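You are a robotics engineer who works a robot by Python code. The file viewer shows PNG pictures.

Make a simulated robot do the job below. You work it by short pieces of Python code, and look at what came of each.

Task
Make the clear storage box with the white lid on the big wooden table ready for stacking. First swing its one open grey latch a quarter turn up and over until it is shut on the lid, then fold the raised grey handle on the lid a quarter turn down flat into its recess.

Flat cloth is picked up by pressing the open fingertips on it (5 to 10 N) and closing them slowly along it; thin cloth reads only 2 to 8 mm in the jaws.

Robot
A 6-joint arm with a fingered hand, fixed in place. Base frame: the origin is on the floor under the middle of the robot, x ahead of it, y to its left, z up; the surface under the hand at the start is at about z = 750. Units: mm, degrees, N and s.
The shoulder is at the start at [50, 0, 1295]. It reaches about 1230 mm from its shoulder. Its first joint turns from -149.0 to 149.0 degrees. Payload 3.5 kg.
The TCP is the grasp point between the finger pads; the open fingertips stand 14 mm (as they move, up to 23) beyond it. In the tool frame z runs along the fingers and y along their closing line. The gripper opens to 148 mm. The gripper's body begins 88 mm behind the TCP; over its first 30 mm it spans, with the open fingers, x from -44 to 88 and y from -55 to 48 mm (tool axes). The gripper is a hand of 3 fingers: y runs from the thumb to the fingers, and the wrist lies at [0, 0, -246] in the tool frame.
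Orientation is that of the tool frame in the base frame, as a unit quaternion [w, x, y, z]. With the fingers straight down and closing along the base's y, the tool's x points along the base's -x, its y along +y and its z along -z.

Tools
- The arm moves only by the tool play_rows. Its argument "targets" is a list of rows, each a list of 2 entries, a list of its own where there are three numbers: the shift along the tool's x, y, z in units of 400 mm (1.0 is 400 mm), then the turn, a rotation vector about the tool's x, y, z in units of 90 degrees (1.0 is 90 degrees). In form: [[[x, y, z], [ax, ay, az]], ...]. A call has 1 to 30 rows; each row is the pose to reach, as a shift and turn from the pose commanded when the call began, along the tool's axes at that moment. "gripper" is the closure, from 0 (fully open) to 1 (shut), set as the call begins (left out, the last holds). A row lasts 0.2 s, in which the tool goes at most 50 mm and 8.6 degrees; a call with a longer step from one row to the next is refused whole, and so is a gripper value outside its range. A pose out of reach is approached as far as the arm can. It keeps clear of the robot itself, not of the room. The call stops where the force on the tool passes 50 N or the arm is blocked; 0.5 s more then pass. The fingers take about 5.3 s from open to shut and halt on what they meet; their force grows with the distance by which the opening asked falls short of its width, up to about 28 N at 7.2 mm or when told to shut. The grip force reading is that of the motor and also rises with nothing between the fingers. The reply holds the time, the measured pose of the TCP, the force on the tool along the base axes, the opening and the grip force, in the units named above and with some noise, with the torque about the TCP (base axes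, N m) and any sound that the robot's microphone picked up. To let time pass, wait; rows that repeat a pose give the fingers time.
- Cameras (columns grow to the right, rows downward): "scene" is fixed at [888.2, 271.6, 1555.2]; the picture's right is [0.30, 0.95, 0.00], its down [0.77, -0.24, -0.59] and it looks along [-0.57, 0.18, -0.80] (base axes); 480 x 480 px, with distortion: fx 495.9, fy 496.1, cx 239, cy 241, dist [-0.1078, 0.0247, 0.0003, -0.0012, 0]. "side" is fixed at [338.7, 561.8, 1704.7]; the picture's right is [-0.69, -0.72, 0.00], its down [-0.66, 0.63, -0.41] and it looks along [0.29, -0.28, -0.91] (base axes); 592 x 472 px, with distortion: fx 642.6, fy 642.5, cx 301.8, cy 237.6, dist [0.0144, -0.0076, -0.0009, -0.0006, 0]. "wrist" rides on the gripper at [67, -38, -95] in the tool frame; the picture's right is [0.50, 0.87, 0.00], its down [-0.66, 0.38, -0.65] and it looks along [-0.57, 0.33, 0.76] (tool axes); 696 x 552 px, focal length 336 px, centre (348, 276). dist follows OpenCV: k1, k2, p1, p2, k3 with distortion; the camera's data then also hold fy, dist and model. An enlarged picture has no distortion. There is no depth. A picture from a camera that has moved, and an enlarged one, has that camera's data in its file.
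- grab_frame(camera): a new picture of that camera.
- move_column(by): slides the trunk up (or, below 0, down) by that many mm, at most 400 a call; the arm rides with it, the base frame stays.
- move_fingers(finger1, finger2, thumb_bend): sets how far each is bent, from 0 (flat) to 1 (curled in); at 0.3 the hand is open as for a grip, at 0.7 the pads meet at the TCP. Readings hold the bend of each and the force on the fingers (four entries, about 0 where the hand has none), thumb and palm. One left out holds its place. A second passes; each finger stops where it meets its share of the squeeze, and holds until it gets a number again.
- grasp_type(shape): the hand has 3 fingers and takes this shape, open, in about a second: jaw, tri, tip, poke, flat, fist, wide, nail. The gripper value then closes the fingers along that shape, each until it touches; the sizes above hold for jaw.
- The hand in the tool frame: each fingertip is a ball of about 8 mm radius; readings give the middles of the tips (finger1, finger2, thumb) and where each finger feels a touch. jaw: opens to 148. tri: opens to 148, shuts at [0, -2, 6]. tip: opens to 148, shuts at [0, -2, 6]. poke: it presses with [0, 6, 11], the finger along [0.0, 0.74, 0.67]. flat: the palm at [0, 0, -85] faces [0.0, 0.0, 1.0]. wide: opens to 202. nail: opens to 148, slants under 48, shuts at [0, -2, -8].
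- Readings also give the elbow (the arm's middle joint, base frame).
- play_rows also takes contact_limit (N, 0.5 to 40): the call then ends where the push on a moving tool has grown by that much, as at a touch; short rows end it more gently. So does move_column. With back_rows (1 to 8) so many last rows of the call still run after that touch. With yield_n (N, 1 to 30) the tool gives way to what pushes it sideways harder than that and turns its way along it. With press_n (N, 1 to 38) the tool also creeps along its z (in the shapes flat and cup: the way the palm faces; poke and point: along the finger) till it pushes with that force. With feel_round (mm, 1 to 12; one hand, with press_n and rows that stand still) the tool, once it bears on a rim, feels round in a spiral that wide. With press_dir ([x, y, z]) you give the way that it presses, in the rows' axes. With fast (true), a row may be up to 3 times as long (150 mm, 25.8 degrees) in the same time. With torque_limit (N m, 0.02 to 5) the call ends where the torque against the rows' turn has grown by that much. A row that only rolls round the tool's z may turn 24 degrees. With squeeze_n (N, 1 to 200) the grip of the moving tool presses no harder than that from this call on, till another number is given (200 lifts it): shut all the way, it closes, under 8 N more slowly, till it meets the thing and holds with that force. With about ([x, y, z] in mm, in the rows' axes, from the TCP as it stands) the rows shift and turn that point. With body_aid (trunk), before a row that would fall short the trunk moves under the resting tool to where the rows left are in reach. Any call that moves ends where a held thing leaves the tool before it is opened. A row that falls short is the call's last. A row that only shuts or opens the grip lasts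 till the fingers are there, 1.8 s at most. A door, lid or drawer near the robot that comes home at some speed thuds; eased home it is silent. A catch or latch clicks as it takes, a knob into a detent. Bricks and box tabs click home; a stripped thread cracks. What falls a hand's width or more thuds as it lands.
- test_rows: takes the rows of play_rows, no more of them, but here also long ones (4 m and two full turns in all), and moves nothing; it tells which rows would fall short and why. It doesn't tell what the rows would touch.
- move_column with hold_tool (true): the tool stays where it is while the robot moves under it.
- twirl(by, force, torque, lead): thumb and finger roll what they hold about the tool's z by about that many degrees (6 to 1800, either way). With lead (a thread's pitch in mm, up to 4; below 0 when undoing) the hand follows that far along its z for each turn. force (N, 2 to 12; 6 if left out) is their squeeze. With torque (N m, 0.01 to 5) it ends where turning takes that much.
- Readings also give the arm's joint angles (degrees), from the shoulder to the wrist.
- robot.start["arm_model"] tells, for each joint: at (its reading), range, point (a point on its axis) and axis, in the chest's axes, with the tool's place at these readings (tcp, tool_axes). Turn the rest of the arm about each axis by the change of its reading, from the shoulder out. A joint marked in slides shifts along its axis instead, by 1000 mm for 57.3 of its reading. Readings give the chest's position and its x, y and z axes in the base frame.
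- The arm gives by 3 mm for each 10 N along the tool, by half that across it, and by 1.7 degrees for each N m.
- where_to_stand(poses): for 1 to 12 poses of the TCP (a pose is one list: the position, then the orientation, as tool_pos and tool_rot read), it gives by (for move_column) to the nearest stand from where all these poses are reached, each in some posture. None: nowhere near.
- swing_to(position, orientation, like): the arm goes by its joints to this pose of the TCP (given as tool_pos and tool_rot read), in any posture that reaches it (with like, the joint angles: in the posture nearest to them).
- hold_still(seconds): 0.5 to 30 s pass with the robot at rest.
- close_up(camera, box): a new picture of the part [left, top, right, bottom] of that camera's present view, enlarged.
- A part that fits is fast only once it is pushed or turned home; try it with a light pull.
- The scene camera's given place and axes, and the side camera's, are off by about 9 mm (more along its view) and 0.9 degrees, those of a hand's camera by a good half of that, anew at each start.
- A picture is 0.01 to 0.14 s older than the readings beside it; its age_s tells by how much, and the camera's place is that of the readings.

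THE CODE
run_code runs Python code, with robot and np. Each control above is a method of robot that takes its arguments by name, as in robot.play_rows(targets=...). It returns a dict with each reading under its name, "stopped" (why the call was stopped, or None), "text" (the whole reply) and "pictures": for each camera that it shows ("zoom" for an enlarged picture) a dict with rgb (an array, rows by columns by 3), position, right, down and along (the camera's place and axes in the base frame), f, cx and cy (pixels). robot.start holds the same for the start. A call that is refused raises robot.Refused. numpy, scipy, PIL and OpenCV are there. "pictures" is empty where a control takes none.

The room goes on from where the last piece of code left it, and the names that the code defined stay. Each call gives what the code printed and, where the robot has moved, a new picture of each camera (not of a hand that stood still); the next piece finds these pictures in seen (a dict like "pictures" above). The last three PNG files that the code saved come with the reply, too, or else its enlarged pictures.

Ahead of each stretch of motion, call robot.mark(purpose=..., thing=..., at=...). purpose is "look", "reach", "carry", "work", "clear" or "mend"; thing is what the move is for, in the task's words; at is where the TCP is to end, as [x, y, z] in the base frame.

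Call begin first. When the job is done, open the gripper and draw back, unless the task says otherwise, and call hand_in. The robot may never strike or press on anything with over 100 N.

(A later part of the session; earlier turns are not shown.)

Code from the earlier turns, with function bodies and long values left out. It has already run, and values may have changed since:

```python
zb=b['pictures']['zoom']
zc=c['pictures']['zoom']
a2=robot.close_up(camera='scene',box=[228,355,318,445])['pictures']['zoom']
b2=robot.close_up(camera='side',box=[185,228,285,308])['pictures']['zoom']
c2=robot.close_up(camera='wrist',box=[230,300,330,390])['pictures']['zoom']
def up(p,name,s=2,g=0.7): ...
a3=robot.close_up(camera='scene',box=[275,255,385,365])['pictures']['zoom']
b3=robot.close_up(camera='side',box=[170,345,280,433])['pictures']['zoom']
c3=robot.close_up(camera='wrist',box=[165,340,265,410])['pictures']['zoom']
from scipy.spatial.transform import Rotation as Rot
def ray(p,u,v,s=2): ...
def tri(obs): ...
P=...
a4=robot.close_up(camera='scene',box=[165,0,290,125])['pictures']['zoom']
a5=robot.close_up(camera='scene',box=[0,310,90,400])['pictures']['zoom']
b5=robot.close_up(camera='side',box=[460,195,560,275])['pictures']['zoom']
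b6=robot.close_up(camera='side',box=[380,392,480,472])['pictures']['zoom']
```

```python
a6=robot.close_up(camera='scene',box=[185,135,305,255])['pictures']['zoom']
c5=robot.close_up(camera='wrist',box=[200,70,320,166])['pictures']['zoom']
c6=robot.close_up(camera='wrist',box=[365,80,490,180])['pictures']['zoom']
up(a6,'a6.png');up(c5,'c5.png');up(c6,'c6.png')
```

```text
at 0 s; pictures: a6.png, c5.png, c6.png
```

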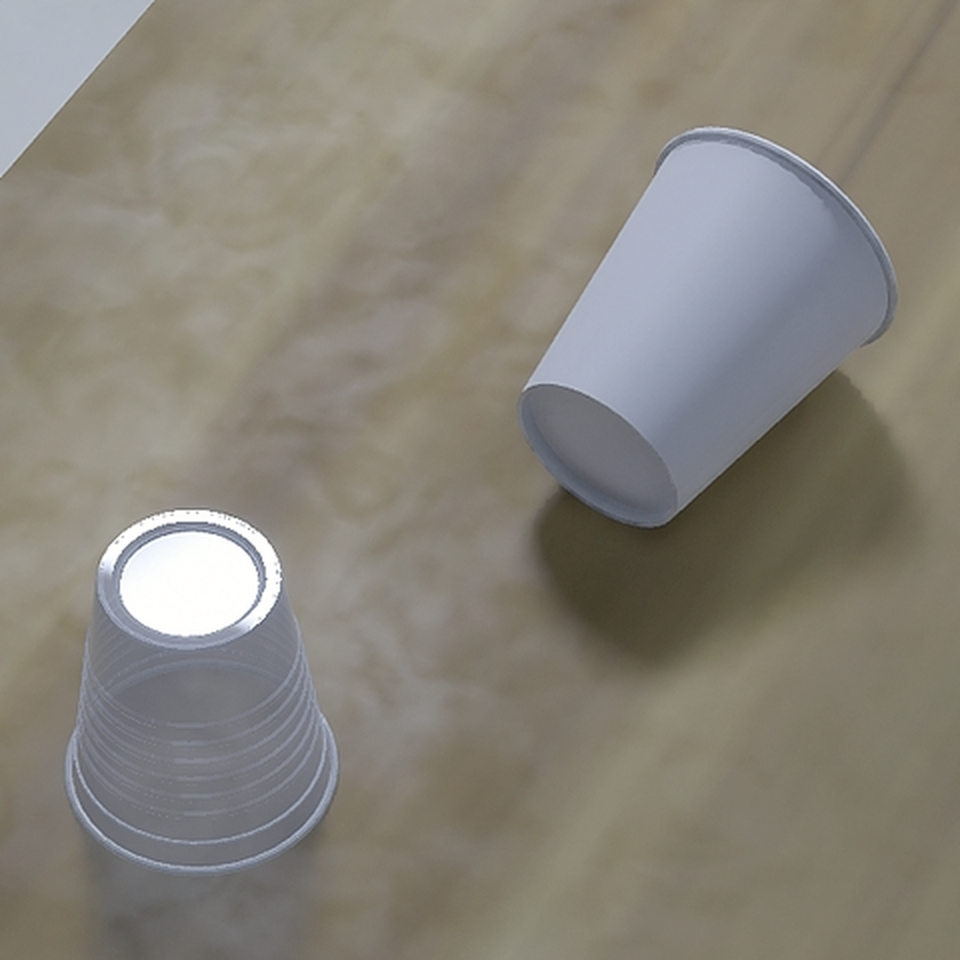

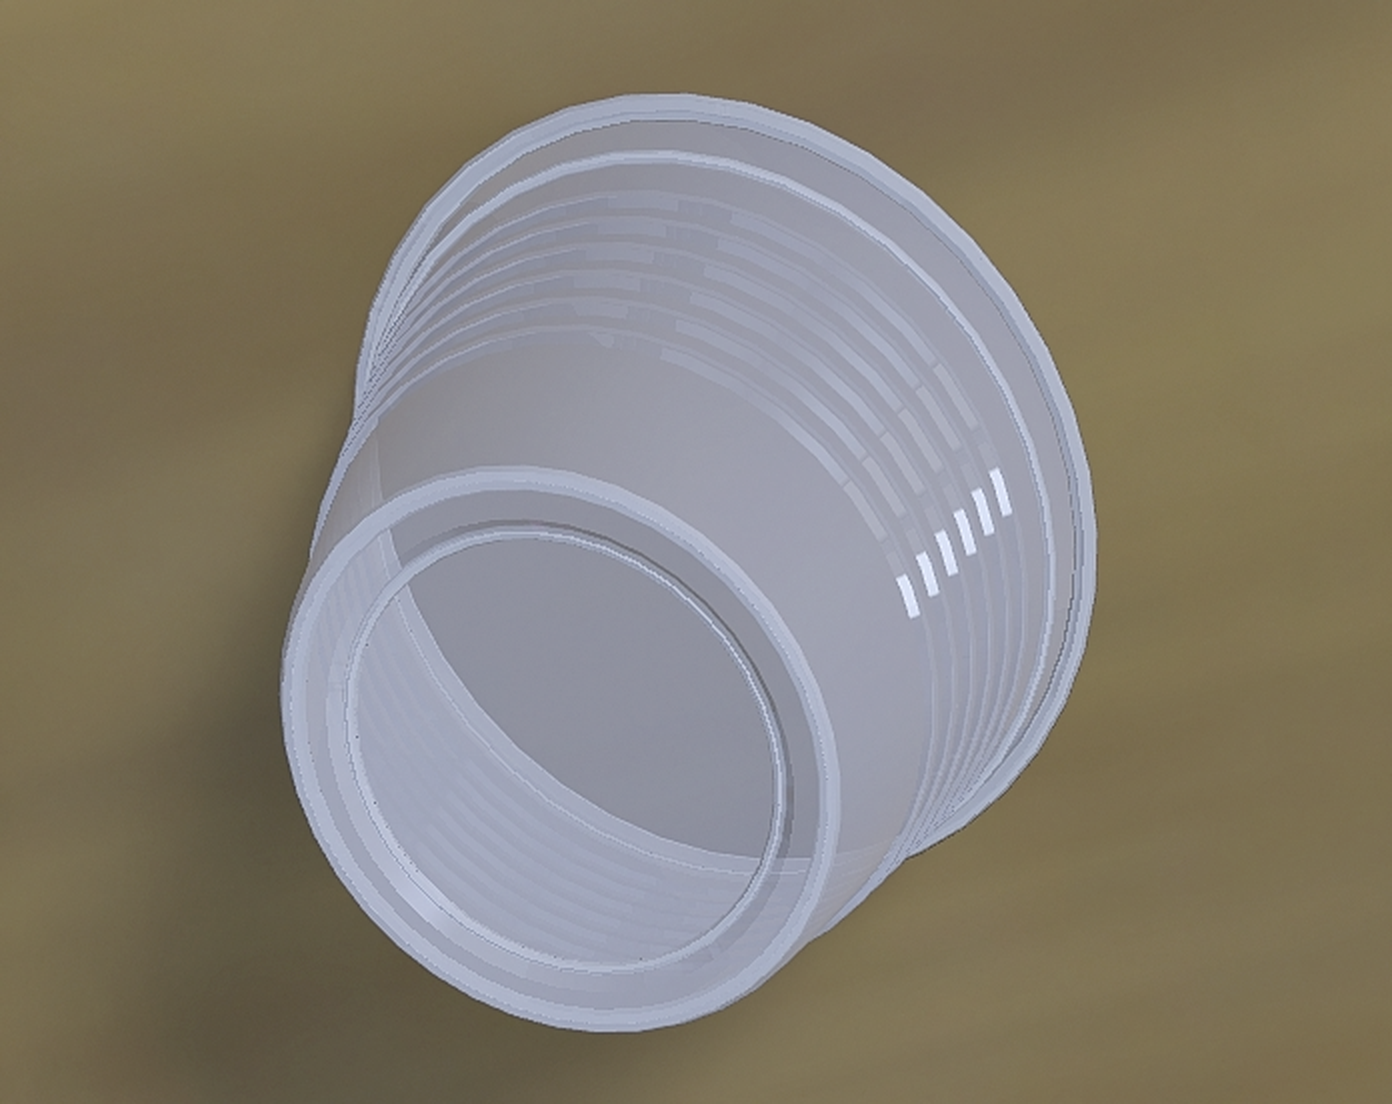

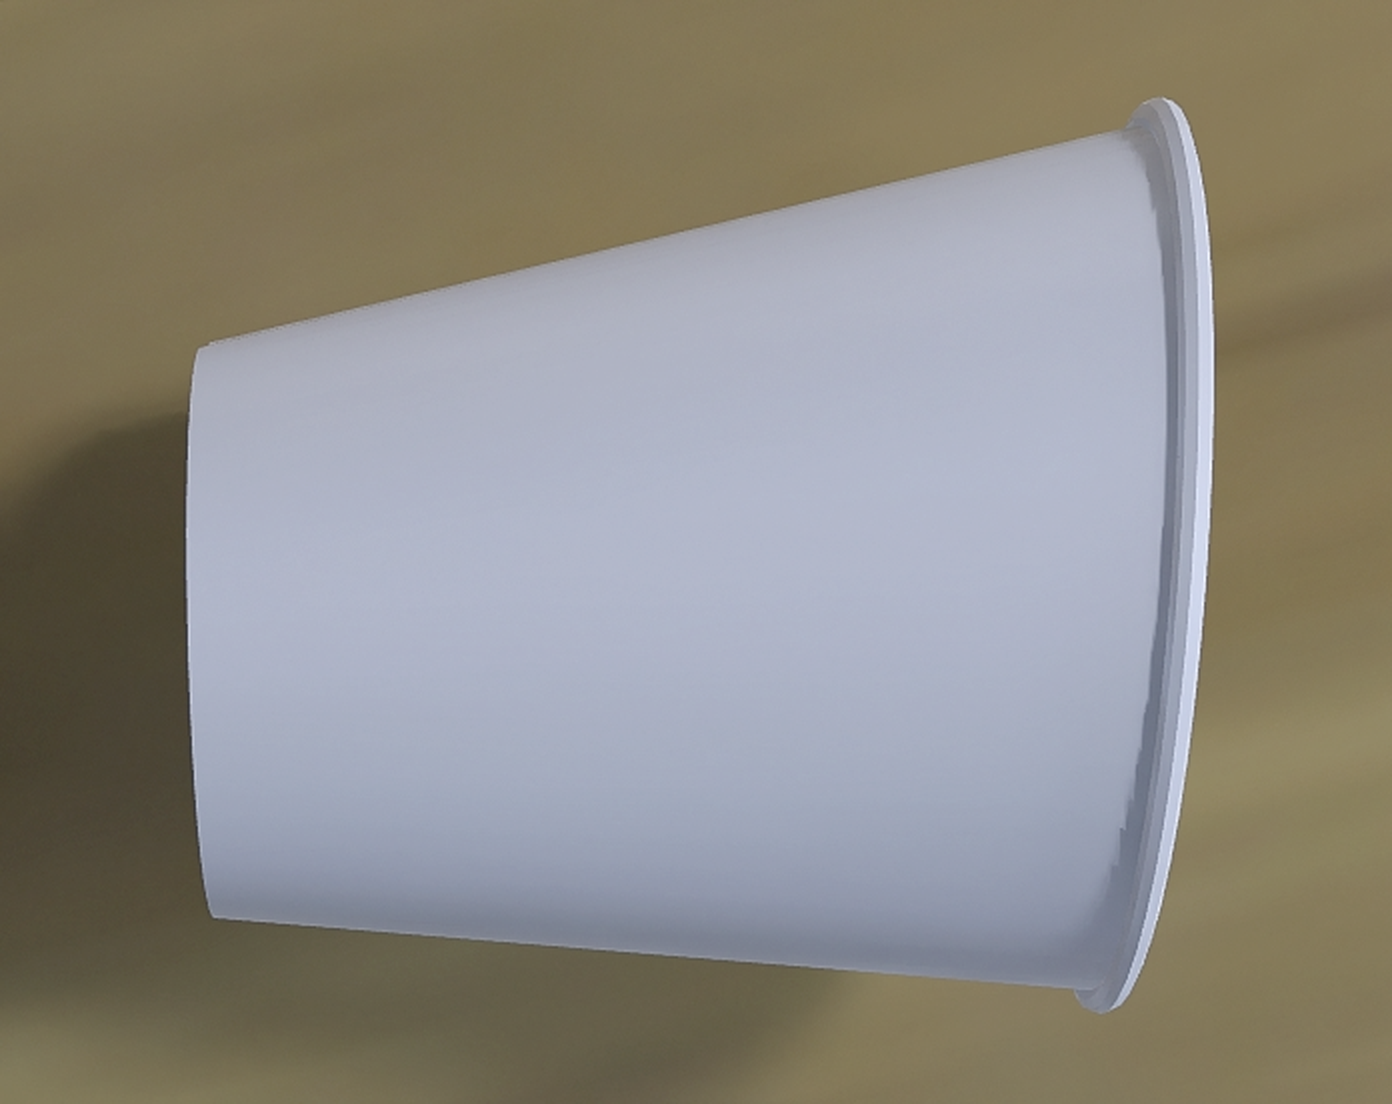

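```python
from scipy.optimize import least_squares
def q2R(q): return Rot.from_quat([q[1],q[2],q[3],q[0]]).as_matrix()
def R2q(R):
    q=Rot.from_matrix(R).as_quat(); return [float(q[3]),float(q[0]),float(q[1]),float(q[2])]
def camid(p):
    if np.linalg.norm(p['position']-np.array([888.2,271.6,1555.2]))<1: return 0
    if np.linalg.norm(p['position']-np.array([338.7,561.8,1704.7]))<1: return 1
    return 2
def corr(p,cal):
    c=cal[camid(p)]
    R=np.stack([p['right'],p['down'],p['along']],1)
    return p['position']+R@c[:3], R@Rot.from_rotvec(np.radians(c[3:])).as_matrix()
def proj(p,X,cal,s=2):
    o,R=corr(p,cal); q=(np.asarray(X)-o)@R
    u=q[...,0]/q[...,2]*p['f']+p['cx']; v=q[...,1]/q[...,2]*p['f']+p['cy']
    return np.stack([(u+.5)*s-.5,(v+.5)*s-.5],-1)
P['cup']=[(a6,190,579),(c5,560,750)]
P['cuprim']=[(a6,203,770),(c5,725,486)]
P['corner']=[(a5,193,471),(b5,613,408)]
P['pbot']=[(a6,599,455),(c6,210,634)]
R0=q2R(robot.start['tool_rot']);p0=np.array(robot.start['tool_pos'])
w0=robot.start['pictures']['wrist']
T0=[p0+R0@np.array(t) for t in ([71,41,6],[-71,41,6],[0,-82,6])]
known=[(a4,602,481,T0[0],1.5),(a4,794,835,T0[1],1.5),(a4,175,743,T0[2],1.5),
 (w0,2*560,2*171,T0[0],1.2),(w0,2*345.5,2*374,T0[1],1.2),(w0,2*131,2*170,T0[2],1.2)]
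samez=[('On','Of'),('On','Cn'),('On','Cf'),('Tn','Tf'),('Kn','Kf'),('pinC','pinO'),('bumpC','bumpO')]
def BA():
    names=list(P)
    def unpack(x): return x[:18].reshape(3,6),dict(zip(names,x[18:].reshape(-1,3)))
    def res(x):
        cal,X=unpack(x);r=[]
        r+=list(cal[0]/[5,5,9,.55,.55,.55])+list(cal[1]/[5,5,9,.55,.55,.55])+list(cal[2]/[3,3,5,.33,.33,.33])
        for k in names:
            for p,u,v in P[k]:
                d=np.linalg.norm(X[k]-p['position'])
                sg=0.4 if k[0] in 'OC' else 0.9
                r+=list((proj(p,X[k],cal)-[u,v])/2/p['f']*d/sg)
        for p,u,v,T,sg in known:
            d=np.linalg.norm(T-p['position'])
            r+=list((proj(p,T,cal)-[u,v])/2/p['f']*d/sg)
        for a_,b_ in samez: r.append((X[a_][2]-X[b_][2])/0.3)
        r.append((X['corner'][2]-750)/4); r.append((X['cuprim'][2]-X['corner'][2]-1.5)/1.5)
        r+=list((X['cup']-X['cuprim'])[:2]/1.)
        r+=list((X['On']-X['Of']-X['Cn']+X['Cf'])[:2]/.4)
        return np.array(r)
    x0=np.r_[np.zeros(18),np.concatenate([tri(P[k])[0] for k in names])]
    s=least_squares(res,x0)
    cov=np.linalg.inv(s.jac.T@s.jac);sd=np.sqrt(np.diag(cov))
    cal,X=unpack(s.x);print('cost',s.cost,len(s.fun)-len(s.x),'max',np.abs(s.fun).max())
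    print(np.array2string(cal,precision=2))
    for k in names: print(k,X[k],unpack(sd)[1][k])
    return cal,X
cal,X=BA()
```

```text
cost 8.970421824226866 49 max 2.121566121737921
[[  0.39  -3.43   5.77   0.64   0.08  -0.28]
 [ -4.49  -2.    -7.9    0.37  -0.21   0.39]
 [  1.59  -2.49 -10.61  -0.02   0.24   0.01]]
On [608.3 379.5 867.7] [2.6 1.7 1.8]
Of [678.6 449.5 867.7] [2.9 1.8 1.8]
Cn [493.1 495.5 867.7] [2.  1.3 1.7]
Cf [563.5 565.5 867.8] [2.3 1.6 1.8]
Tn [649.7 341.2 864.8] [2.9 2.  2.2]
Tf [716.5 408.2 864.8] [3.2 2.  2.2]
Kn [468.1 523.6 866.4] [2.  1.4 1.8]
Kf [535.3 590.5 866.4] [2.3 1.7 1.8]
pinC [542.8 510.3 870.8] [2.4 1.6 2.1]
pinO [623.4 429.  870.8] [2.7 1.8 2.1]
bumpC [565.8 487.  912.2] [2.4 1.6 1.8]
bumpO [600.1 452.3 912.3] [2.5 1.7 1.8]
cup [261.3 406.4 826. ] [1.3 1.1 2. ]
cuprim [261.4 406.1 751.5] [1.4 1.2 2.3]
corner [428.6   7.2 750.6] [2.8 3.1 2.4]
pbot [210.4 530.2 778.8] [1.4 1.3 2.4]
at 0 s; pictures: none, as the robot has not moved
```

```python
def boxframe():
    C=(X['On']+X['Of']+X['Cn']+X['Cf'])/4
    U=(X['On']+X['Of']-X['Cn']-X['Cf']);U[2]=0;U/=np.linalg.norm(U)
    Z=np.array([0,0,1.]);V=np.cross(Z,U)
    return C,U,V,Z,np.stack([U,V,Z],1)
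C,U,V,Z,B=boxframe();print(C,np.degrees(np.arctan2(U[1],U[0])))
for k in X: print(k,(X[k]-C)@B)
def hit(p,u,v,axis,val,s=2):
    o,R=corr(p,cal);u=(u+0.5)/s-0.5; v=(v+0.5)/s-0.5
    d=R@np.array([(u-p['cx'])/p['f'],(v-p['cy'])/p['f'],1]);o=(o-C)@B;d=d@B
    return o+d*(val-o[axis])/d[axis]
print('closed pin',hit(c2,580,184,1,-53),hit(c2,580,184,1,-51))
print('closed A bottom outer',hit(c2,640,194,1,-47.5),hit(c2,932,682,1,47.5))
print('closed A top outer',hit(c2,636,385,1,-47.5),hit(c2,936,888,1,47.5))
print('closed B tip',hit(c2,326,457,1,-47),hit(c2,662,934,1,47))
print('open pin',hit(a2,156,347,1,-49),hit(a2,776,670,1,49))
print('open B bottom',hit(a2,68,553,1,-47.5),hit(a2,678,878,1,47.5))
print('open B top outer',hit(a2,66,464,1,-47.5),hit(a2,706,798,1,47.5))
print('open B top inner',hit(a2,78,446,1,-47.5),hit(a2,712,779,1,47.5))
print('seat edge',hit(b2,182,367,2,-5),hit(b2,998,379,2,-5),hit(a2,150,284,2,-5),hit(a2,798,620,2,-5))
print('grip',hit(c3,280,748,1,-5),hit(c3,735,677,1,-5),hit(c3,310,866,1,0),hit(c3,650,815,1,0))
print('dip',hit(a3,235,745,2,-3),hit(a3,443,700,2,-3),hit(a3,350,615,2,-3),hit(a3,340,832,2,-3))
print('recess',hit(b3,122,420,2,0),hit(b3,1084,440,2,0),hit(b3,600,517,2,0))
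print('bottom',hit(zc,300,92,2,-117,1),hit(zc,520,145,2,-117,1))
print('lid edge',hit(zb,147,250,2,-8,1),hit(zb,444,250,2,-8,1))
```

```text
[585.9 472.5 867.7] -45.18716122576796
On [ 81.8 -49.6  -0. ]
Of [81.6 49.6 -0. ]
Cn [-81.7 -49.6  -0.1]
Cf [-81.8  49.6   0.1]
Tn [138.1 -47.3  -2.9]
Tf [137.7  47.3  -2.9]
Kn [-119.3  -47.5   -1.3]
Kf [-119.4   47.3   -1.3]
pinC [-57.2  -4.    3. ]
pinO [57.3 -4.1  3. ]
bumpC [-24.5  -4.   44.5]
bumpO [24.3 -4.2 44.5]
cup [-181.9 -276.9  -41.7]
cuprim [-181.6 -277.  -116.2]
corner [ 219.2 -439.5 -117.2]
pbot [-305.6 -225.8  -88.9]
closed pin [-110.7  -53.   -29.4] [-109.5  -51.   -31.4]
closed A bottom outer [-115.2  -47.5  -31.7] [-115.2   47.5  -31.9]
closed A top outer [-119.7  -47.5   -3.1] [-119.3   47.5   -1.2]
closed B tip [-83.8 -47.   -1.1] [-83.9  47.   -0.3]
open pin [110.1 -49.  -31.9] [116.7  49.  -11.9]
open B bottom [139.6 -47.5 -40.8] [138.7  47.5 -42.5]
open B top outer [139.8 -47.5  -3.7] [136.3  47.5 -12.7]
open B top inner [136.4 -47.5  -5.2] [136.4  47.5  -3.7]
seat edge [111.5  49.6  -5. ] [111.7 -49.2  -5. ] [111.5 -49.5  -5. ] [111.5  49.2  -5. ]
grip [25.1 -5.  34.2] [-24.8  -5.   34.1] [20.6  0.  44.7] [-16.4   0.   44.8]
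dip [12.3  1.9 -3. ] [-13.3  31.1  -3. ] [-21.  10.  -3.] [18.7 24.7 -3. ]
recess [-67.9  58.5   0. ] [-68.2 -58.6   0. ] [-78.5  -0.5   0. ]
bottom [   0.2  -53.2 -117. ] [ -86.1    6.2 -117. ]
lid edge [-8.  88.9 -8. ] [ -4.8 -89.3  -8. ]
at 0 s; pictures: none, as the robot has not moved
```

```python
cmd_p=p0.copy();cmd_R=R0.copy()
def rows_of(poses,p=None,R=None):
    p=cmd_p if p is None else p;R=cmd_R if R is None else R
    return [[list(map(float,R.T@(pp-p)/400)),list(map(float,Rot.from_matrix(R.T@RR).as_rotvec(degrees=True)/90))] for pp,RR in poses]
def ori(ydir,tilt=0):
    y=np.array(ydir,float);z=np.array([0,0,-1.]);x=np.cross(y,z)
    return np.stack([x,y,z],1)@Rot.from_euler('x',tilt,degrees=True).as_matrix()
def W(u,v,z): return C+B@np.array([u,v,z],float)
for tilt in (0,20):
    r=robot.test_rows(targets=rows_of([(W(165,0,90),ori(-U,tilt)),(W(155,0,-8),ori(-U,tilt)),(W(92,0,13),ori(-U,tilt)),(W(0,-30,45),ori(V,tilt)),(W(0,35,18),ori(V,tilt))]))
    print(r['text'])
```

```text
would fall short: row 1, 2, 3, 4, 5 (row 1: the arm can't take that pose from this posture; short by 515.0 mm and 44.0 degrees; no clear posture reaches the last pose from here; with body_aid the robot looks for a place from which the rows are in reach)
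fingertips at the last pose, as now bent (base frame): [[589.0, 577.0, 879.0], [689.0, 476.0, 879.0], [552.0, 440.0, 879.0]]
would fall short: row 1, 2, 3, 4, 5 (row 1: the arm can't take that pose from this posture; short by 515.0 mm and 47.0 degrees; no clear posture reaches the last pose from here; with body_aid the robot looks for a place from which the rows are in reach)
fingertips at the last pose, as now bent (base frame): [[586.0, 574.0, 865.0], [686.0, 473.0, 865.0], [554.0, 442.0, 907.0]]
at 0 s; pictures: scene, wrist, side
```

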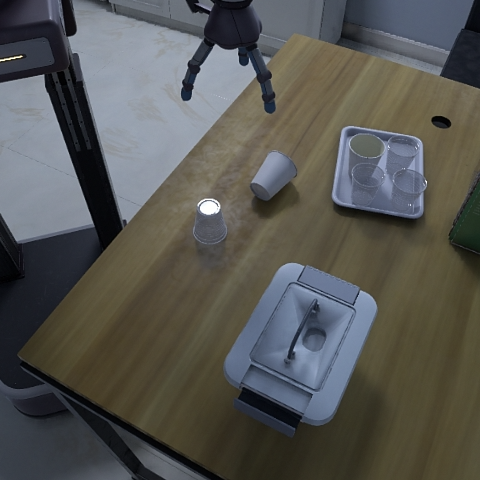

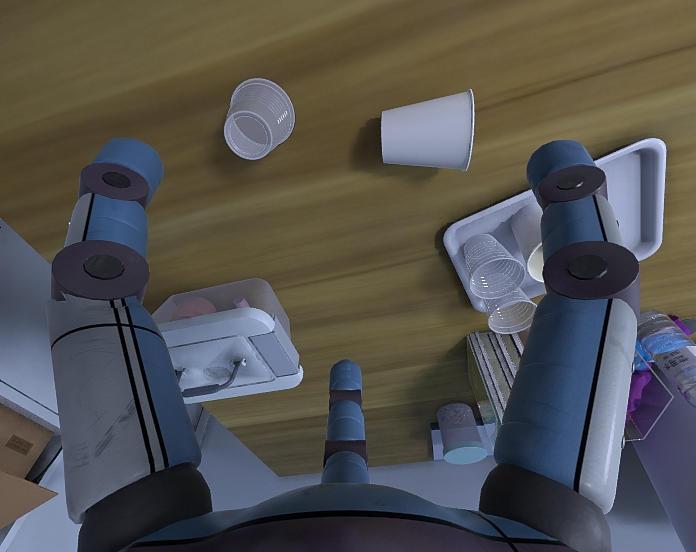

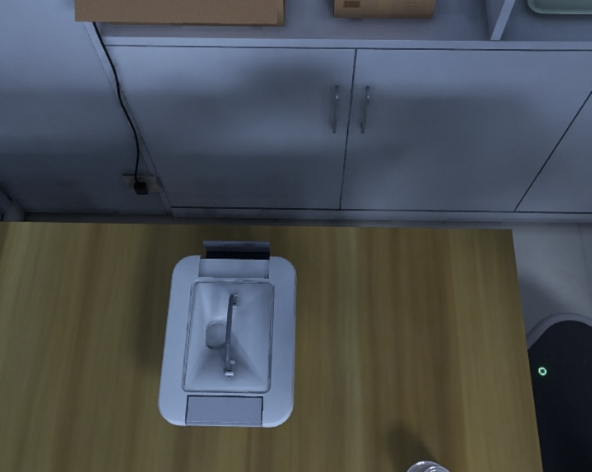

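```python
for dz in (-10,-20,-30,-40,-60,-80,-120,20,40,60,100):
    print(dz,robot.test_rows(targets=rows_of([(p0+[0,0,dz],R0)]))['text'].split('\n')[0])
print(robot.test_rows(targets=rows_of([(W(165,0,p0[2]-C[2]),ori(-U,0))]))['text'])
for tilt in (0,20):
    ps=[(W(155,0,-8),ori(-U,tilt)),(W(92,0,13),ori(-U,tilt)),(W(0,-30,45),ori(V,tilt)),(W(0,35,18),ori(V,tilt))]
    for sub in ([ps[0]],ps[:2],ps):
        r=robot.where_to_stand(poses=[list(map(float,p))+R2q(R) for p,R in sub]);print(tilt,len(sub),r['text'])
```

```text
-10 would fall short: row 1 (row 1: the arm can't take that pose from this posture; short by 10.0 mm and 0.0 degrees; no clear posture reaches the last pose from here; with body_aid the robot looks for a place from which the rows are in reach)
-20 would fall short: row 1 (row 1: the arm can't take that pose from this posture; short by 20.0 mm and 0.0 degrees; no clear posture reaches the last pose from here; with body_aid the robot looks for a place from which the rows are in reach)
-30 would fall short: row 1 (row 1: the arm can't take that pose from this posture; short by 29.0 mm and 0.0 degrees; no clear posture reaches the last pose from here; with body_aid the robot looks for a place from which the rows are in reach)
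-40 would fall short: row 1 (row 1: the arm can't take that pose from this posture; short by 39.0 mm and 0.0 degrees; no clear posture reaches the last pose from here; with body_aid the robot looks for a place from which the rows are in reach)
-60 would fall short: row 1 (row 1: the arm can't take that pose from this posture; short by 59.0 mm and 0.0 degrees; no clear posture reaches the last pose from here; with body_aid the robot looks for a place from which the rows are in reach)
-80 would fall short: row 1 (row 1: the arm can't take that pose from this posture; short by 79.0 mm and 0.0 degrees; no clear posture reaches the last pose from here; with body_aid the robot looks for a place from which the rows are in reach)
-120 would fall short: row 1 (row 1: the arm can't take that pose from this posture; short by 119.0 mm and 0.0 degrees; no clear posture reaches the last pose from here; with body_aid the robot looks for a place from which the rows are in reach)
20 would fall short: row 1 (row 1: the arm can't take that pose from this posture; short by 20.0 mm and 0.0 degrees; no clear posture reaches the last pose from here; with body_aid the robot looks for a place from which the rows are in reach)
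40 would fall short: row 1 (row 1: the arm can't take that pose from this posture; short by 41.0 mm and 0.0 degrees; no clear posture reaches the last pose from here; with body_aid the robot looks for a place from which the rows are in reach)
60 would fall short: row 1 (row 1: the arm can't take that pose from this posture; short by 61.0 mm and 0.0 degrees; no clear posture reaches the last pose from here; with body_aid the robot looks for a place from which the rows are in reach)
100 would fall short: row 1 (row 1: the arm can't take that pose from this posture; short by 101.0 mm and 0.0 degrees; the last pose is in reach with the trunk moved by 100.0 mm; with body_aid the robot looks for a place from which the rows are in reach)
every row is in reach
fingertips at the last pose, as now bent (base frame): [[622.0, 335.0, 1042.0], [723.0, 435.0, 1042.0], [759.0, 297.0, 1042.0]]
0 1 by: None
0 2 by: None
0 4 by: None
20 1 by: None
20 2 by: None
20 4 by: None
at 0 s; pictures: scene, wrist, side
```

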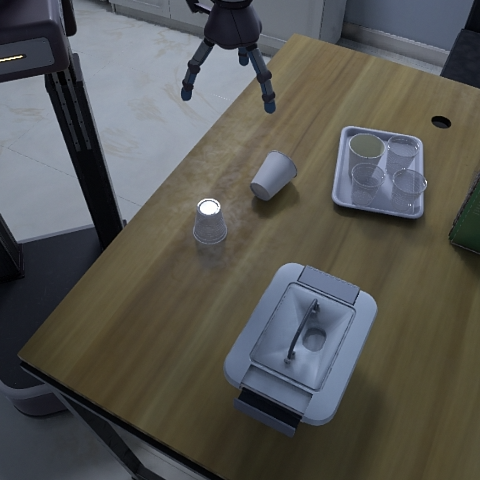

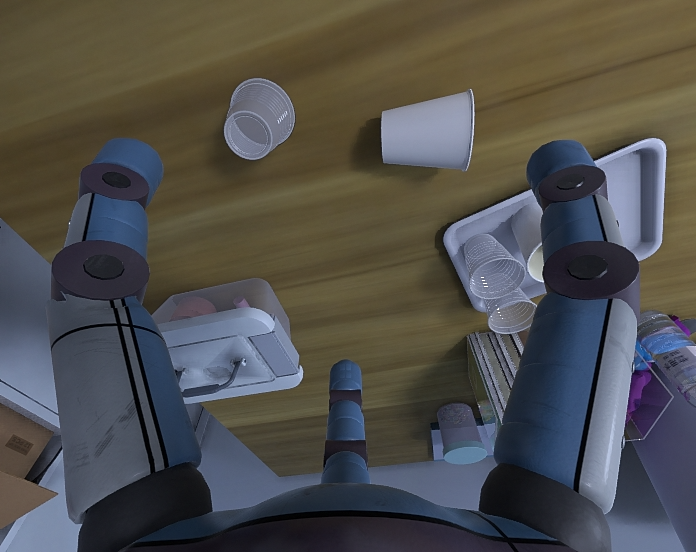

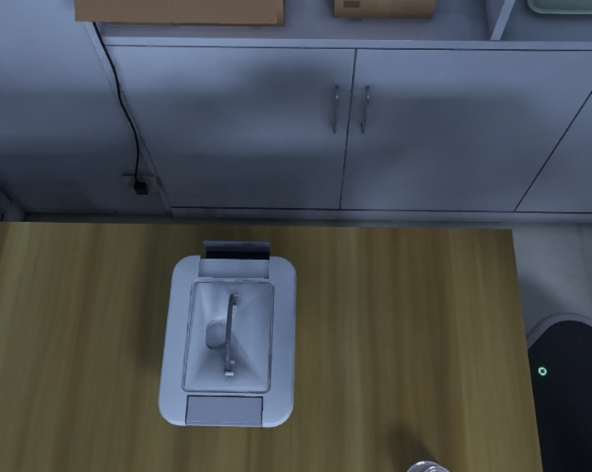

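```python
robot.mark(purpose='reach',thing='open grey latch',at=[float(x) for x in W(165,0,-5)])
r=robot.grasp_type(shape='poke');print(r['text'])
g=robot.close_up(camera='scene',box=[165,0,290,125])['pictures']['zoom'];up(g,'g.png')
w=robot.grab_frame(camera='wrist')['pictures']['wrist'];up(w,'w.png',1)
```

```text
time_s: 1.6
tool_pos: [198.1, 476.6, 1049.5]
tool_rot: [0.001, 0.0, 1.0, 0.0]
force: [0.5, -0.6, 0.2]
moment: [-0.04, -0.02, 0.02]
opening: 0.0
grip_force: 0.1
shape: poke
bend: [0.78, 0.78, 0.94]
finger forces: [0.0, 0.0, 0.0, 0.0, 0.1, 0.0]
fingertips: [[14.8, 8.8, -29.5], [-15.0, 7.9, -31.3], [0.4, 4.0, 4.5]]
joint angles: [-72.8, 0.0, 1.7, 1.7, 0.0, -90.0, -17.2]
elbow: [167.2, 381.3, 1294.3]
trunk travel left (down, up): [-810.0, 160.0]
chest position: [-0.3, 0.7, 1295.2]
chest axes: [[1.0, 0.0, 0.0001], [0.0, 1.0, -0.0001], [-0.0001, 0.0001, 1.0]]
at 2 s; pictures: scene, wrist, side, g.png, w.png
```

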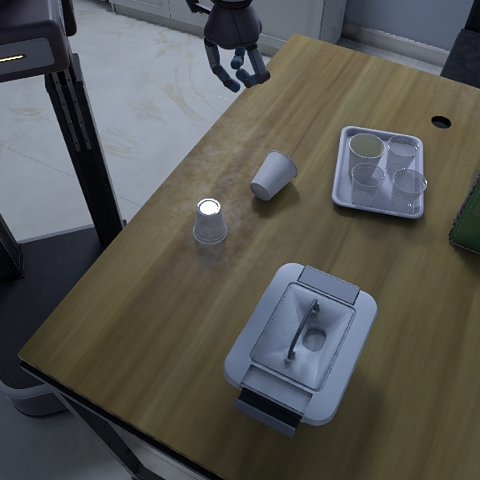

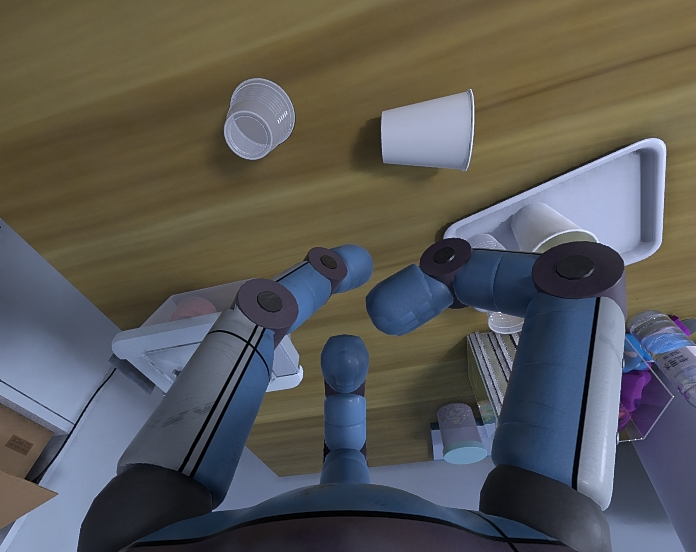

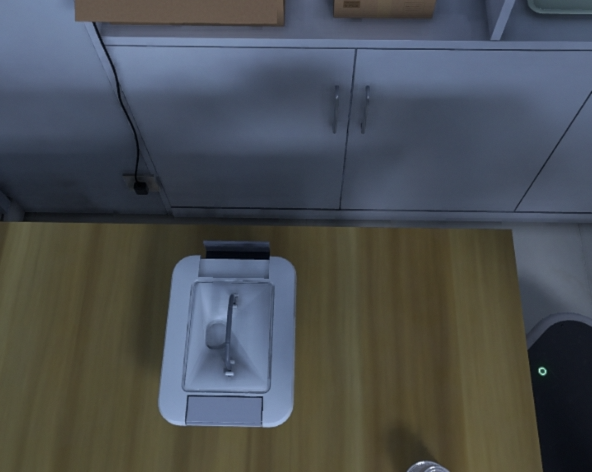

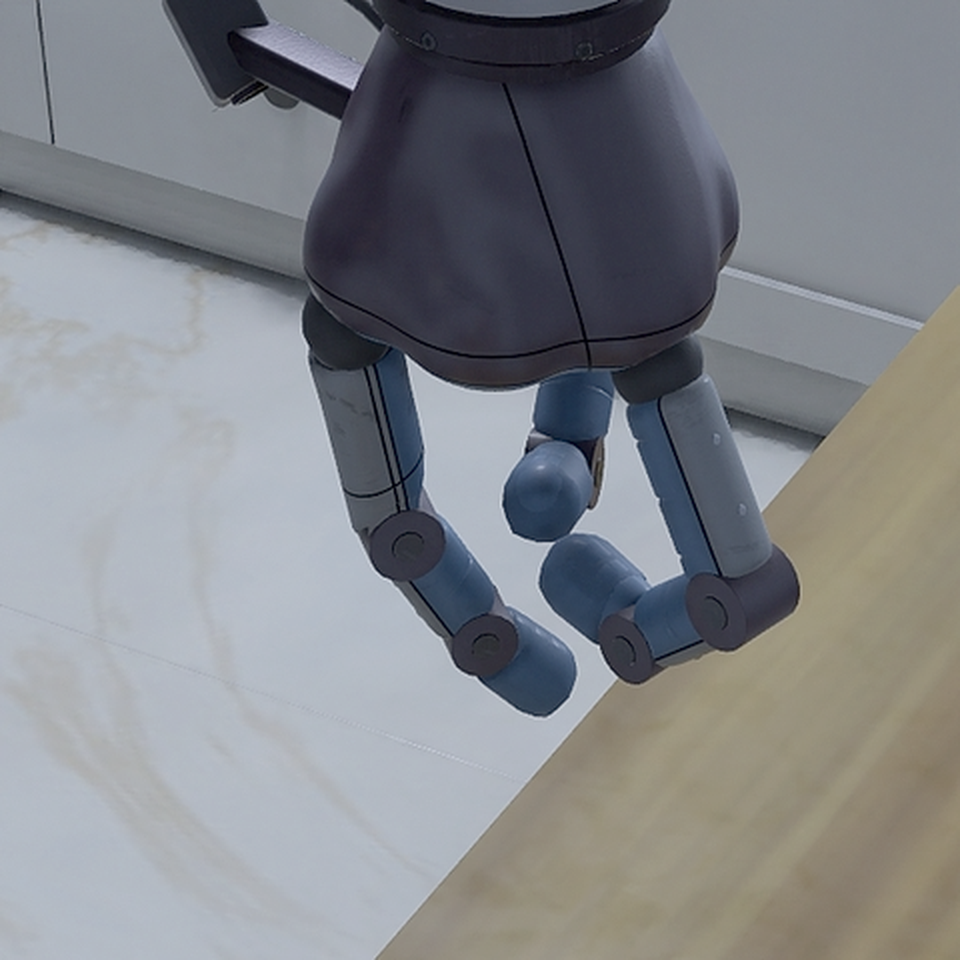

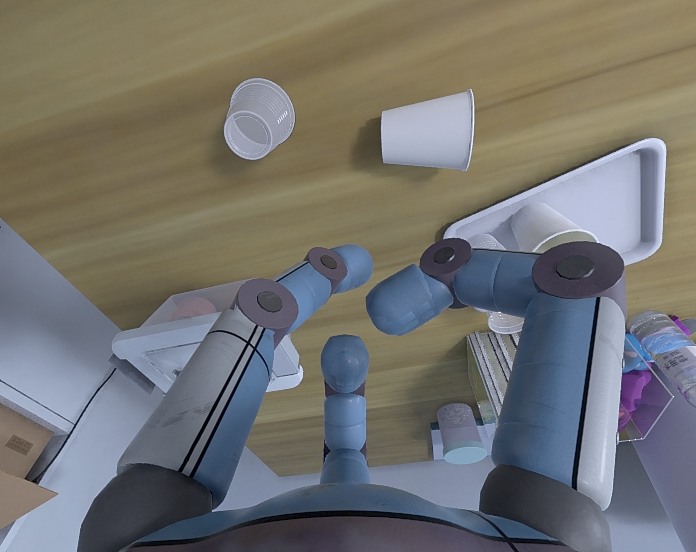

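```python
TIP=np.array([0,4,4.5]);WR=np.array([0,0,-245.7])
def pose(u,v,z,R): return (W(u,v,z)-R@TIP,R)
def tipbox(r,meas=True):
    R=q2R(r['tool_rot']);t=np.array(r['fingertips'][2]) if meas else TIP
    return (np.array(r['tool_pos'])+R@t-C)@B
def show(r):
    print(r['text']);print('STOP',r['stopped'],'| tip(box)',tipbox(r),tipbox(r,False),'F(box)',np.array(r['force'])@B)
def play(poses,**kw):
    global cmd_p,cmd_R
    r=robot.play_rows(targets=rows_of(poses),**kw)
    if r['stopped'] is None: cmd_p,cmd_R=poses[-1][0].copy(),poses[-1][1].copy()
    else: cmd_p,cmd_R=np.array(r['tool_pos']),q2R(r['tool_rot'])
    show(r);print('cmd',poses[-1][0]);return r
def slerp(Ra,Rb,t): return Ra@Rot.from_rotvec(t*Rot.from_matrix(Ra.T@Rb).as_rotvec()).as_matrix()
ss=lambda t:(lambda x:x*x*(3-2*x))(np.clip(t,0,1))
pe,Re=pose(168,0,70,ori(-U,-8))
wa=p0+R0@WR;wb=pe+Re@WR
N=18;ps=[]
for i in range(1,N+1):
    t=i/N;R=slerp(R0,Re,ss(t));wv=wa+(wb-wa)*ss(t);wv[2]=wa[2]+(wb[2]-wa[2])*ss((t-.5)/.5)
    ps.append((wv-R@WR,R))
print(max(np.linalg.norm(ps[i+1][0]-ps[i][0]) for i in range(N-1)))
robot.mark(purpose='reach',thing='open grey latch',at=[float(x) for x in pe])
r=play(ps)
```

```text
43.597155881422694
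time_s: 2.9
tool_pos: [253.6, 463.1, 1049.2]
tool_rot: [-0.006, -0.041, 0.999, 0.008]
force: [-0.3, 0.6, -0.1]
moment: [0.0, -0.02, -0.03]
opening: 0.0
grip_force: 0.0
shape: poke
bend: [0.78, 0.78, 0.91]
finger forces: [0.0, 0.0, 0.0, 0.1, 0.1, 0.0]
fingertips: [[15.3, 8.7, -31.9], [-16.1, 8.6, -31.8], [-0.8, 0.1, 5.8]]
joint angles: [-65.8, 0.0, 1.8, 1.8, 1.0, -89.4, -29.1]
elbow: [216.3, 367.4, 1297.0]
out of reach, approached as far as the arm can: row 4 (row 4: the arm can't take that pose from this posture; short by 10.0 mm and 1.0 degrees)
joints allow a turn about the tool's z of: [200.0, -140.0]
trunk travel left (down, up): [-810.0, 160.0]
chest position: [-0.4, 0.6, 1295.2]
chest axes: [[1.0, 0.0, 0.0001], [0.0, 1.0, -0.0001], [-0.0001, 0.0001, 1.0]]
STOP None | tip(box) [-227.2 -241.7  175.7] [-230.7 -239.8  177. ] F(box) [-0.6  0.2 -0.1]
cmd [707.5 350.1 941.6]
at 3 s; pictures: scene, wrist, side
```

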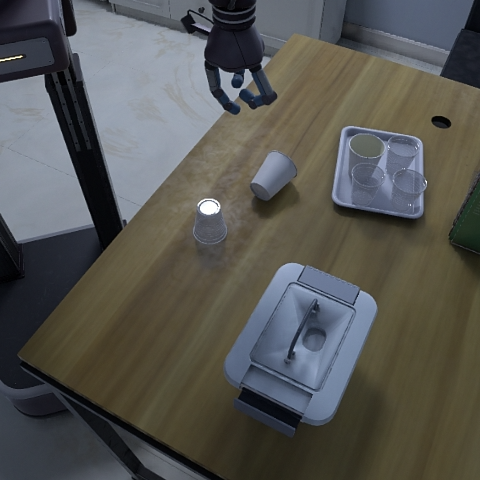

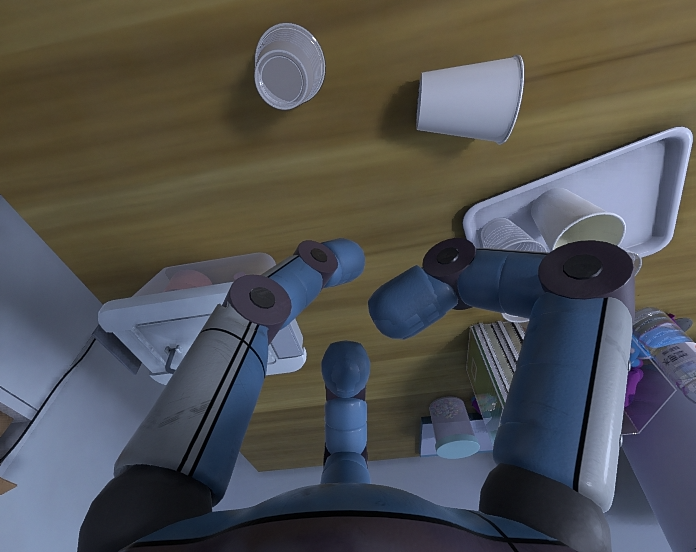

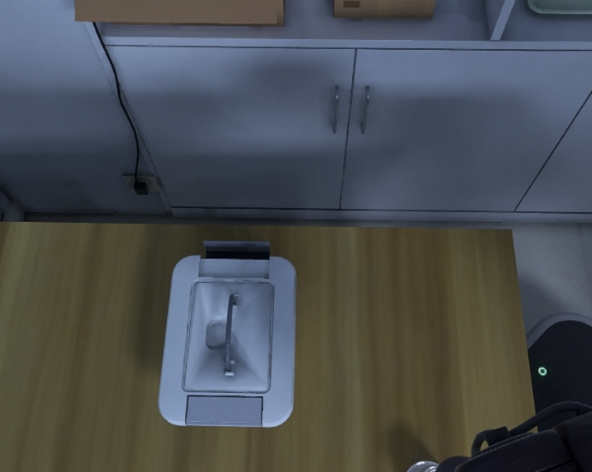

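```python
import re
cmd_p,cmd_R=np.array(r['tool_pos']),q2R(r['tool_rot'])
w1=seen['wrist'];r1=r
def test(poses,full=False):
    t=robot.test_rows(targets=rows_of(poses))['text'];return t if full else t.replace('\n',' | ')
print(test([(cmd_p,cmd_R)]))
wa=cmd_p+cmd_R@WR;print(wa)
for tilt in (0,-4,-8,-20,8,20):
    R=ori(-U,tilt);wv=wb.copy();wv[2]=wa[2]
    print(tilt,test([(wv-R@WR,R)]))
for ax in 'xy':
  for a_ in (-5,5):
    R=cmd_R@Rot.from_euler(ax,a_,degrees=True).as_matrix()
    print(ax,a_,test([(wa-R@WR,R)]))
for dz in (-6,-4,-3,-2,-1,1,2,3,4,6): print(dz,test([(cmd_p+[0,0,dz],cmd_R)]))
```

```text
every row is in reach | fingertips at the last pose, as now bent (base frame): [[237.0, 471.0, 1084.0], [269.0, 474.0, 1084.0], [254.0, 464.0, 1046.0]]
[ 256.7  459.3 1294.9]
0 would fall short: row 1 (row 1: the arm can't take that pose from this posture; short by 423.0 mm and 34.0 degrees; no clear posture reaches the last pose from here; with body_aid the robot looks for a place from which the rows are in reach) | fingertips at the last pose, as now bent (base frame): [[714.0, 323.0, 1087.0], [737.0, 346.0, 1087.0], [732.0, 328.0, 1049.0]]
-4 would fall short: row 1 (row 1: the arm can't take that pose from this posture; short by 410.0 mm and 34.0 degrees; no clear posture reaches the last pose from here; it does with the tool turned by [-11.0, -11.0, 0.0] degrees about the base axes; with body_aid the robot looks for a place from which the rows are in reach) | fingertips at the last pose, as now bent (base frame): [[704.0, 334.0, 1088.0], [726.0, 357.0, 1088.0], [720.0, 341.0, 1049.0]]
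-8 would fall short: row 1 (row 1: the arm can't take that pose from this posture; short by 409.0 mm and 36.0 degrees; no clear posture reaches the last pose from here; with body_aid the robot looks for a place from which the rows are in reach) | fingertips at the last pose, as now bent (base frame): [[693.0, 344.0, 1090.0], [716.0, 367.0, 1090.0], [707.0, 353.0, 1051.0]]
-20 would fall short: row 1 (row 1: the arm can't take that pose from this posture; short by 391.0 mm and 40.0 degrees; no clear posture reaches the last pose from here; with body_aid the robot looks for a place from which the rows are in reach) | fingertips at the last pose, as now bent (base frame): [[663.0, 375.0, 1102.0], [685.0, 397.0, 1102.0], [671.0, 389.0, 1063.0]]
8 would fall short: row 1 (row 1: the arm can't take that pose from this posture; short by 467.0 mm and 37.0 degrees; no clear posture reaches the last pose from here; with body_aid the robot looks for a place from which the rows are in reach) | fingertips at the last pose, as now bent (base frame): [[735.0, 302.0, 1088.0], [758.0, 325.0, 1088.0], [757.0, 303.0, 1051.0]]
20 would fall short: row 1 (row 1: the arm can't take that pose from this posture; short by 537.0 mm and 42.0 degrees; no clear posture reaches the last pose from here; with body_aid the robot looks for a place from which the rows are in reach) | fingertips at the last pose, as now bent (base frame): [[766.0, 271.0, 1097.0], [789.0, 294.0, 1097.0], [793.0, 267.0, 1064.0]]
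x -5 every row is in reach | fingertips at the last pose, as now bent (base frame): [[236.0, 490.0, 1086.0], [267.0, 493.0, 1086.0], [252.0, 486.0, 1047.0]]
x 5 every row is in reach | fingertips at the last pose, as now bent (base frame): [[239.0, 453.0, 1084.0], [271.0, 455.0, 1083.0], [255.0, 442.0, 1046.0]]
y -5 every row is in reach | fingertips at the last pose, as now bent (base frame): [[256.0, 473.0, 1083.0], [287.0, 476.0, 1086.0], [275.0, 466.0, 1046.0]]
y 5 every row is in reach | fingertips at the last pose, as now bent (base frame): [[219.0, 470.0, 1086.0], [250.0, 472.0, 1083.0], [232.0, 462.0, 1047.0]]
-6 would fall short: row 1 (row 1: the arm can't take that pose from this posture; short by 5.0 mm and 0.0 degrees; no clear posture reaches the last pose from here; with body_aid the robot looks for a place from which the rows are in reach) | fingertips at the last pose, as now bent (base frame): [[237.0, 471.0, 1078.0], [269.0, 474.0, 1078.0], [254.0, 464.0, 1040.0]]
-4 would fall short: row 1 (row 1: the arm can't take that pose from this posture; short by 3.0 mm and 0.0 degrees; no clear posture reaches the last pose from here; with body_aid the robot looks for a place from which the rows are in reach) | fingertips at the last pose, as now bent (base frame): [[237.0, 471.0, 1080.0], [269.0, 474.0, 1080.0], [254.0, 464.0, 1042.0]]
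-3 every row is in reach | fingertips at the last pose, as now bent (base frame): [[237.0, 471.0, 1081.0], [269.0, 474.0, 1081.0], [254.0, 464.0, 1043.0]]
-2 every row is in reach | fingertips at the last pose, as now bent (base frame): [[237.0, 471.0, 1082.0], [269.0, 474.0, 1082.0], [254.0, 464.0, 1044.0]]
-1 every row is in reach | fingertips at the last pose, as now bent (base frame): [[237.0, 471.0, 1083.0], [269.0, 474.0, 1083.0], [254.0, 464.0, 1045.0]]
1 every row is in reach | fingertips at the last pose, as now bent (base frame): [[237.0, 471.0, 1085.0], [269.0, 474.0, 1085.0], [254.0, 464.0, 1047.0]]
2 every row is in reach | fingertips at the last pose, as now bent (base frame): [[237.0, 471.0, 1086.0], [269.0, 474.0, 1086.0], [254.0, 464.0, 1048.0]]
3 would fall short: row 1 (row 1: the arm can't take that pose from this posture; short by 4.0 mm and 0.0 degrees; no clear posture reaches the last pose from here; with body_aid the robot looks for a place from which the rows are in reach) | fingertips at the last pose, as now bent (base frame): [[237.0, 471.0, 1087.0], [269.0, 474.0, 1087.0], [254.0, 464.0, 1049.0]]
4 would fall short: row 1 (row 1: the arm can't take that pose from this posture; short by 5.0 mm and 0.0 degrees; no clear posture reaches the last pose from here; it does with the tool turned by [-15.0, -1.0, 0.0] degrees about the base axes; with body_aid the robot looks for a place from which the rows are in reach) | fingertips at the last pose, as now bent (base frame): [[237.0, 471.0, 1088.0], [269.0, 474.0, 1088.0], [254.0, 464.0, 1050.0]]
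6 would fall short: row 1 (row 1: the arm can't take that pose from this posture; short by 7.0 mm and 0.0 degrees; no clear posture reaches the last pose from here; it does with the tool turned by [-15.0, -1.0, 0.0] degrees about the base axes; with body_aid the robot looks for a place from which the rows are in reach) | fingertips at the last pose, as now bent (base frame): [[237.0, 471.0, 1090.0], [269.0, 474.0, 1090.0], [253.0, 464.0, 1052.0]]
at 3 s; pictures: scene, wrist, side
```

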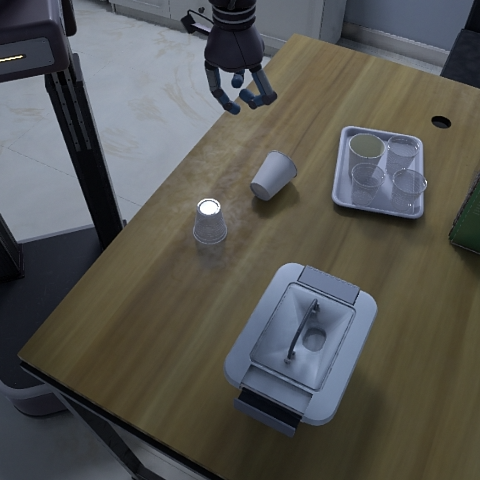

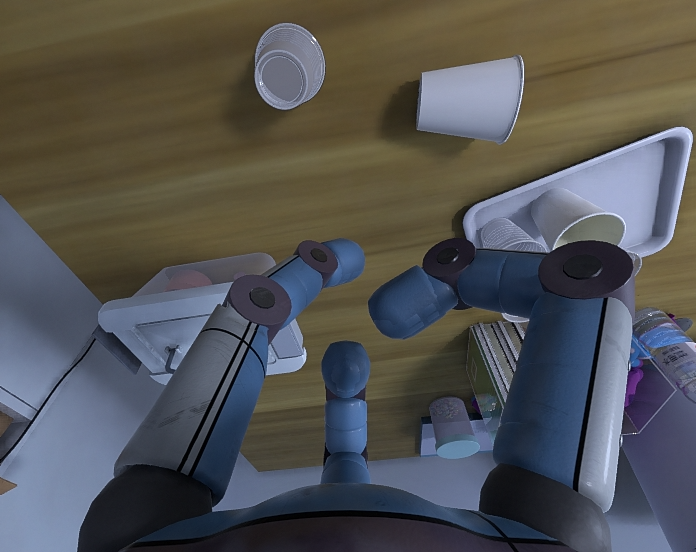

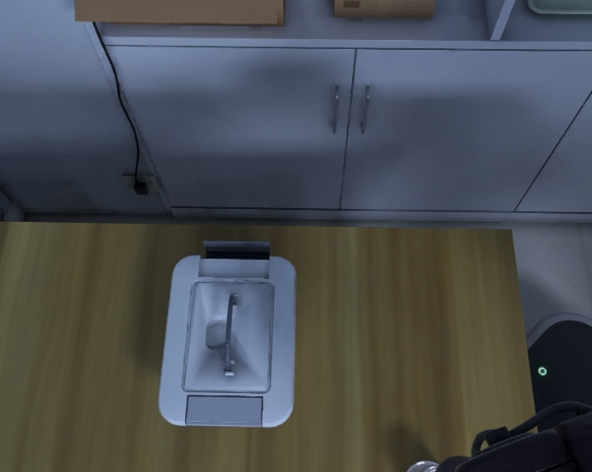

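```python
import ast,time
def rawtest(rows):
    t=robot.test_rows(targets=rows)['text']
    ft=np.array(ast.literal_eval(t.split('(base frame): ')[1].split('\n')[0]))
    return t.split('\n')[0],ft
def cmd_axes():
    cols=[];cs=[]
    for i in range(3):
        e=[0,0,0];e[i]=9.0
        f1=rawtest([[e,[0,0,0]]])[1];e[i]=-9.0;f2=rawtest([[e,[0,0,0]]])[1]
        cols.append((f1-f2).mean(0)/7200);cs.append((f1+f2)/2)
    u_,s_,vt=np.linalg.svd(np.stack(cols,1))
    return u_@vt,np.mean(cs,0)
t0=time.time();Rc,fc=cmd_axes();print(time.time()-t0)
print(np.array2string(Rc,precision=4));print(np.array2string(cmd_R,precision=4));print(fc, fc-np.array(r1['fingertips'])@Rc.T)
for i in (2,3): print(ps[i][0],np.array2string(ps[i][1],precision=4))
rr=robot.test_rows(targets=[[[0,0,0],[0,0,0]]]);print({k:v for k,v in rr.items() if k!='pictures'})
rr=robot.grab_frame(camera='wrist');print(rr['text']);print({k:v for k,v in rr['pictures']['wrist'].items() if k!='rgb'})
```

```text
Traceback (most recent call last):
  File "code14", line 15, in <module>
    t0=time.time();Rc,fc=cmd_axes();print(time.time()-t0)
                         ~~~~~~~~^^
  File "code14", line 11, in cmd_axes
    f1=rawtest([[e,[0,0,0]]])[1];e[i]=-9.0;f2=rawtest([[e,[0,0,0]]])[1]
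       ~~~~~~~^^^^^^^^^^^^^^^
  File "code14", line 4, in rawtest
    t=robot.test_rows(targets=rows)['text']
      ~~~~~~~~~~~~~~~^^^^^^^^^^^^^^
Refused: 9.0 is not a number from -3.75 to 3.75
at 3 s; pictures: none, as the robot has not moved
```

```python
def cmd_axes():
    cols=[];cs=[]
    for i in range(3):
        e=[0,0,0];e[i]=3.7
        f1=rawtest([[e,[0,0,0]]])[1];e[i]=-3.7;f2=rawtest([[e,[0,0,0]]])[1]
        cols.append((f1-f2).mean(0)/2960);cs.append((f1+f2)/2)
    u_,s_,vt=np.linalg.svd(np.stack(cols,1))
    return u_@vt,np.mean(cs,0)
t0=time.time();Rc,fc=cmd_axes();print(time.time()-t0)
print(np.array2string(Rc,precision=4));print(np.array2string(cmd_R,precision=4));print(fc, fc-np.array(r1['fingertips'])@Rc.T)
for i in (2,3): print(ps[i][0],np.array2string(ps[i][1],precision=4))
rr=robot.test_rows(targets=[[[0,0,0],[0,0,0]]]);print({k:v for k,v in rr.items() if k!='pictures'})
rr=robot.grab_frame(camera='wrist');print({k:v for k,v in rr.items() if k!='pictures'});print({k:v for k,v in rr['pictures']['wrist'].items() if k!='rgb'})
```

```text
7.081719875335693
[[-0.9964 -0.0849 -0.0066]
 [-0.085   0.9963  0.0142]
 [ 0.0054  0.0147 -0.9999]]
[[-0.9966 -0.0818 -0.0126]
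 [-0.082   0.9965  0.0155]
 [ 0.0113  0.0165 -0.9998]]
[[ 237.   471.3 1084. ]
 [ 269.   474.2 1083.8]
 [ 253.5  464.3 1045.7]] [[ 252.8  464.4 1051.9]
 [ 253.5  464.7 1052. ]
 [ 252.7  464.1 1051.5]]
[ 236.6  467.8 1049.5] [[-0.9983 -0.0578 -0.0025]
 [-0.0578  0.9983  0.0097]
 [ 0.0019  0.0099 -0.9999]]
[ 263.5  461.6 1049.5] [[-0.9951 -0.0983 -0.0059]
 [-0.0984  0.995   0.0164]
 [ 0.0043  0.0169 -0.9998]]
{'stopped': None, 'text': 'every row is in reach\nfingertips at the last pose, as now bent (base frame): [[237.0, 471.0, 1084.0], [269.0, 474.0, 1084.0], [254.0, 464.0, 1046.0]]', 'every row is in reach': '', 'fingertips at the last pose, as now bent (base frame)': [[237.0, 471.0, 1084.0], [269.0, 474.0, 1084.0], [254.0, 464.0, 1046.0]]}
{'stopped': None, 'text': 'taken', 'taken': ''}
{'position': array([ 192.6,  417.5, 1145.2]), 'right': array([-0.6,  0.8,  0. ]), 'down': array([0.6, 0.4, 0.7]), 'along': array([ 0.5,  0.4, -0.8]), 'f': 335.6, 'cx': 348.0, 'cy': 276.0, 'age_s': 0.024}
at 3 s; pictures: scene, wrist, side
```

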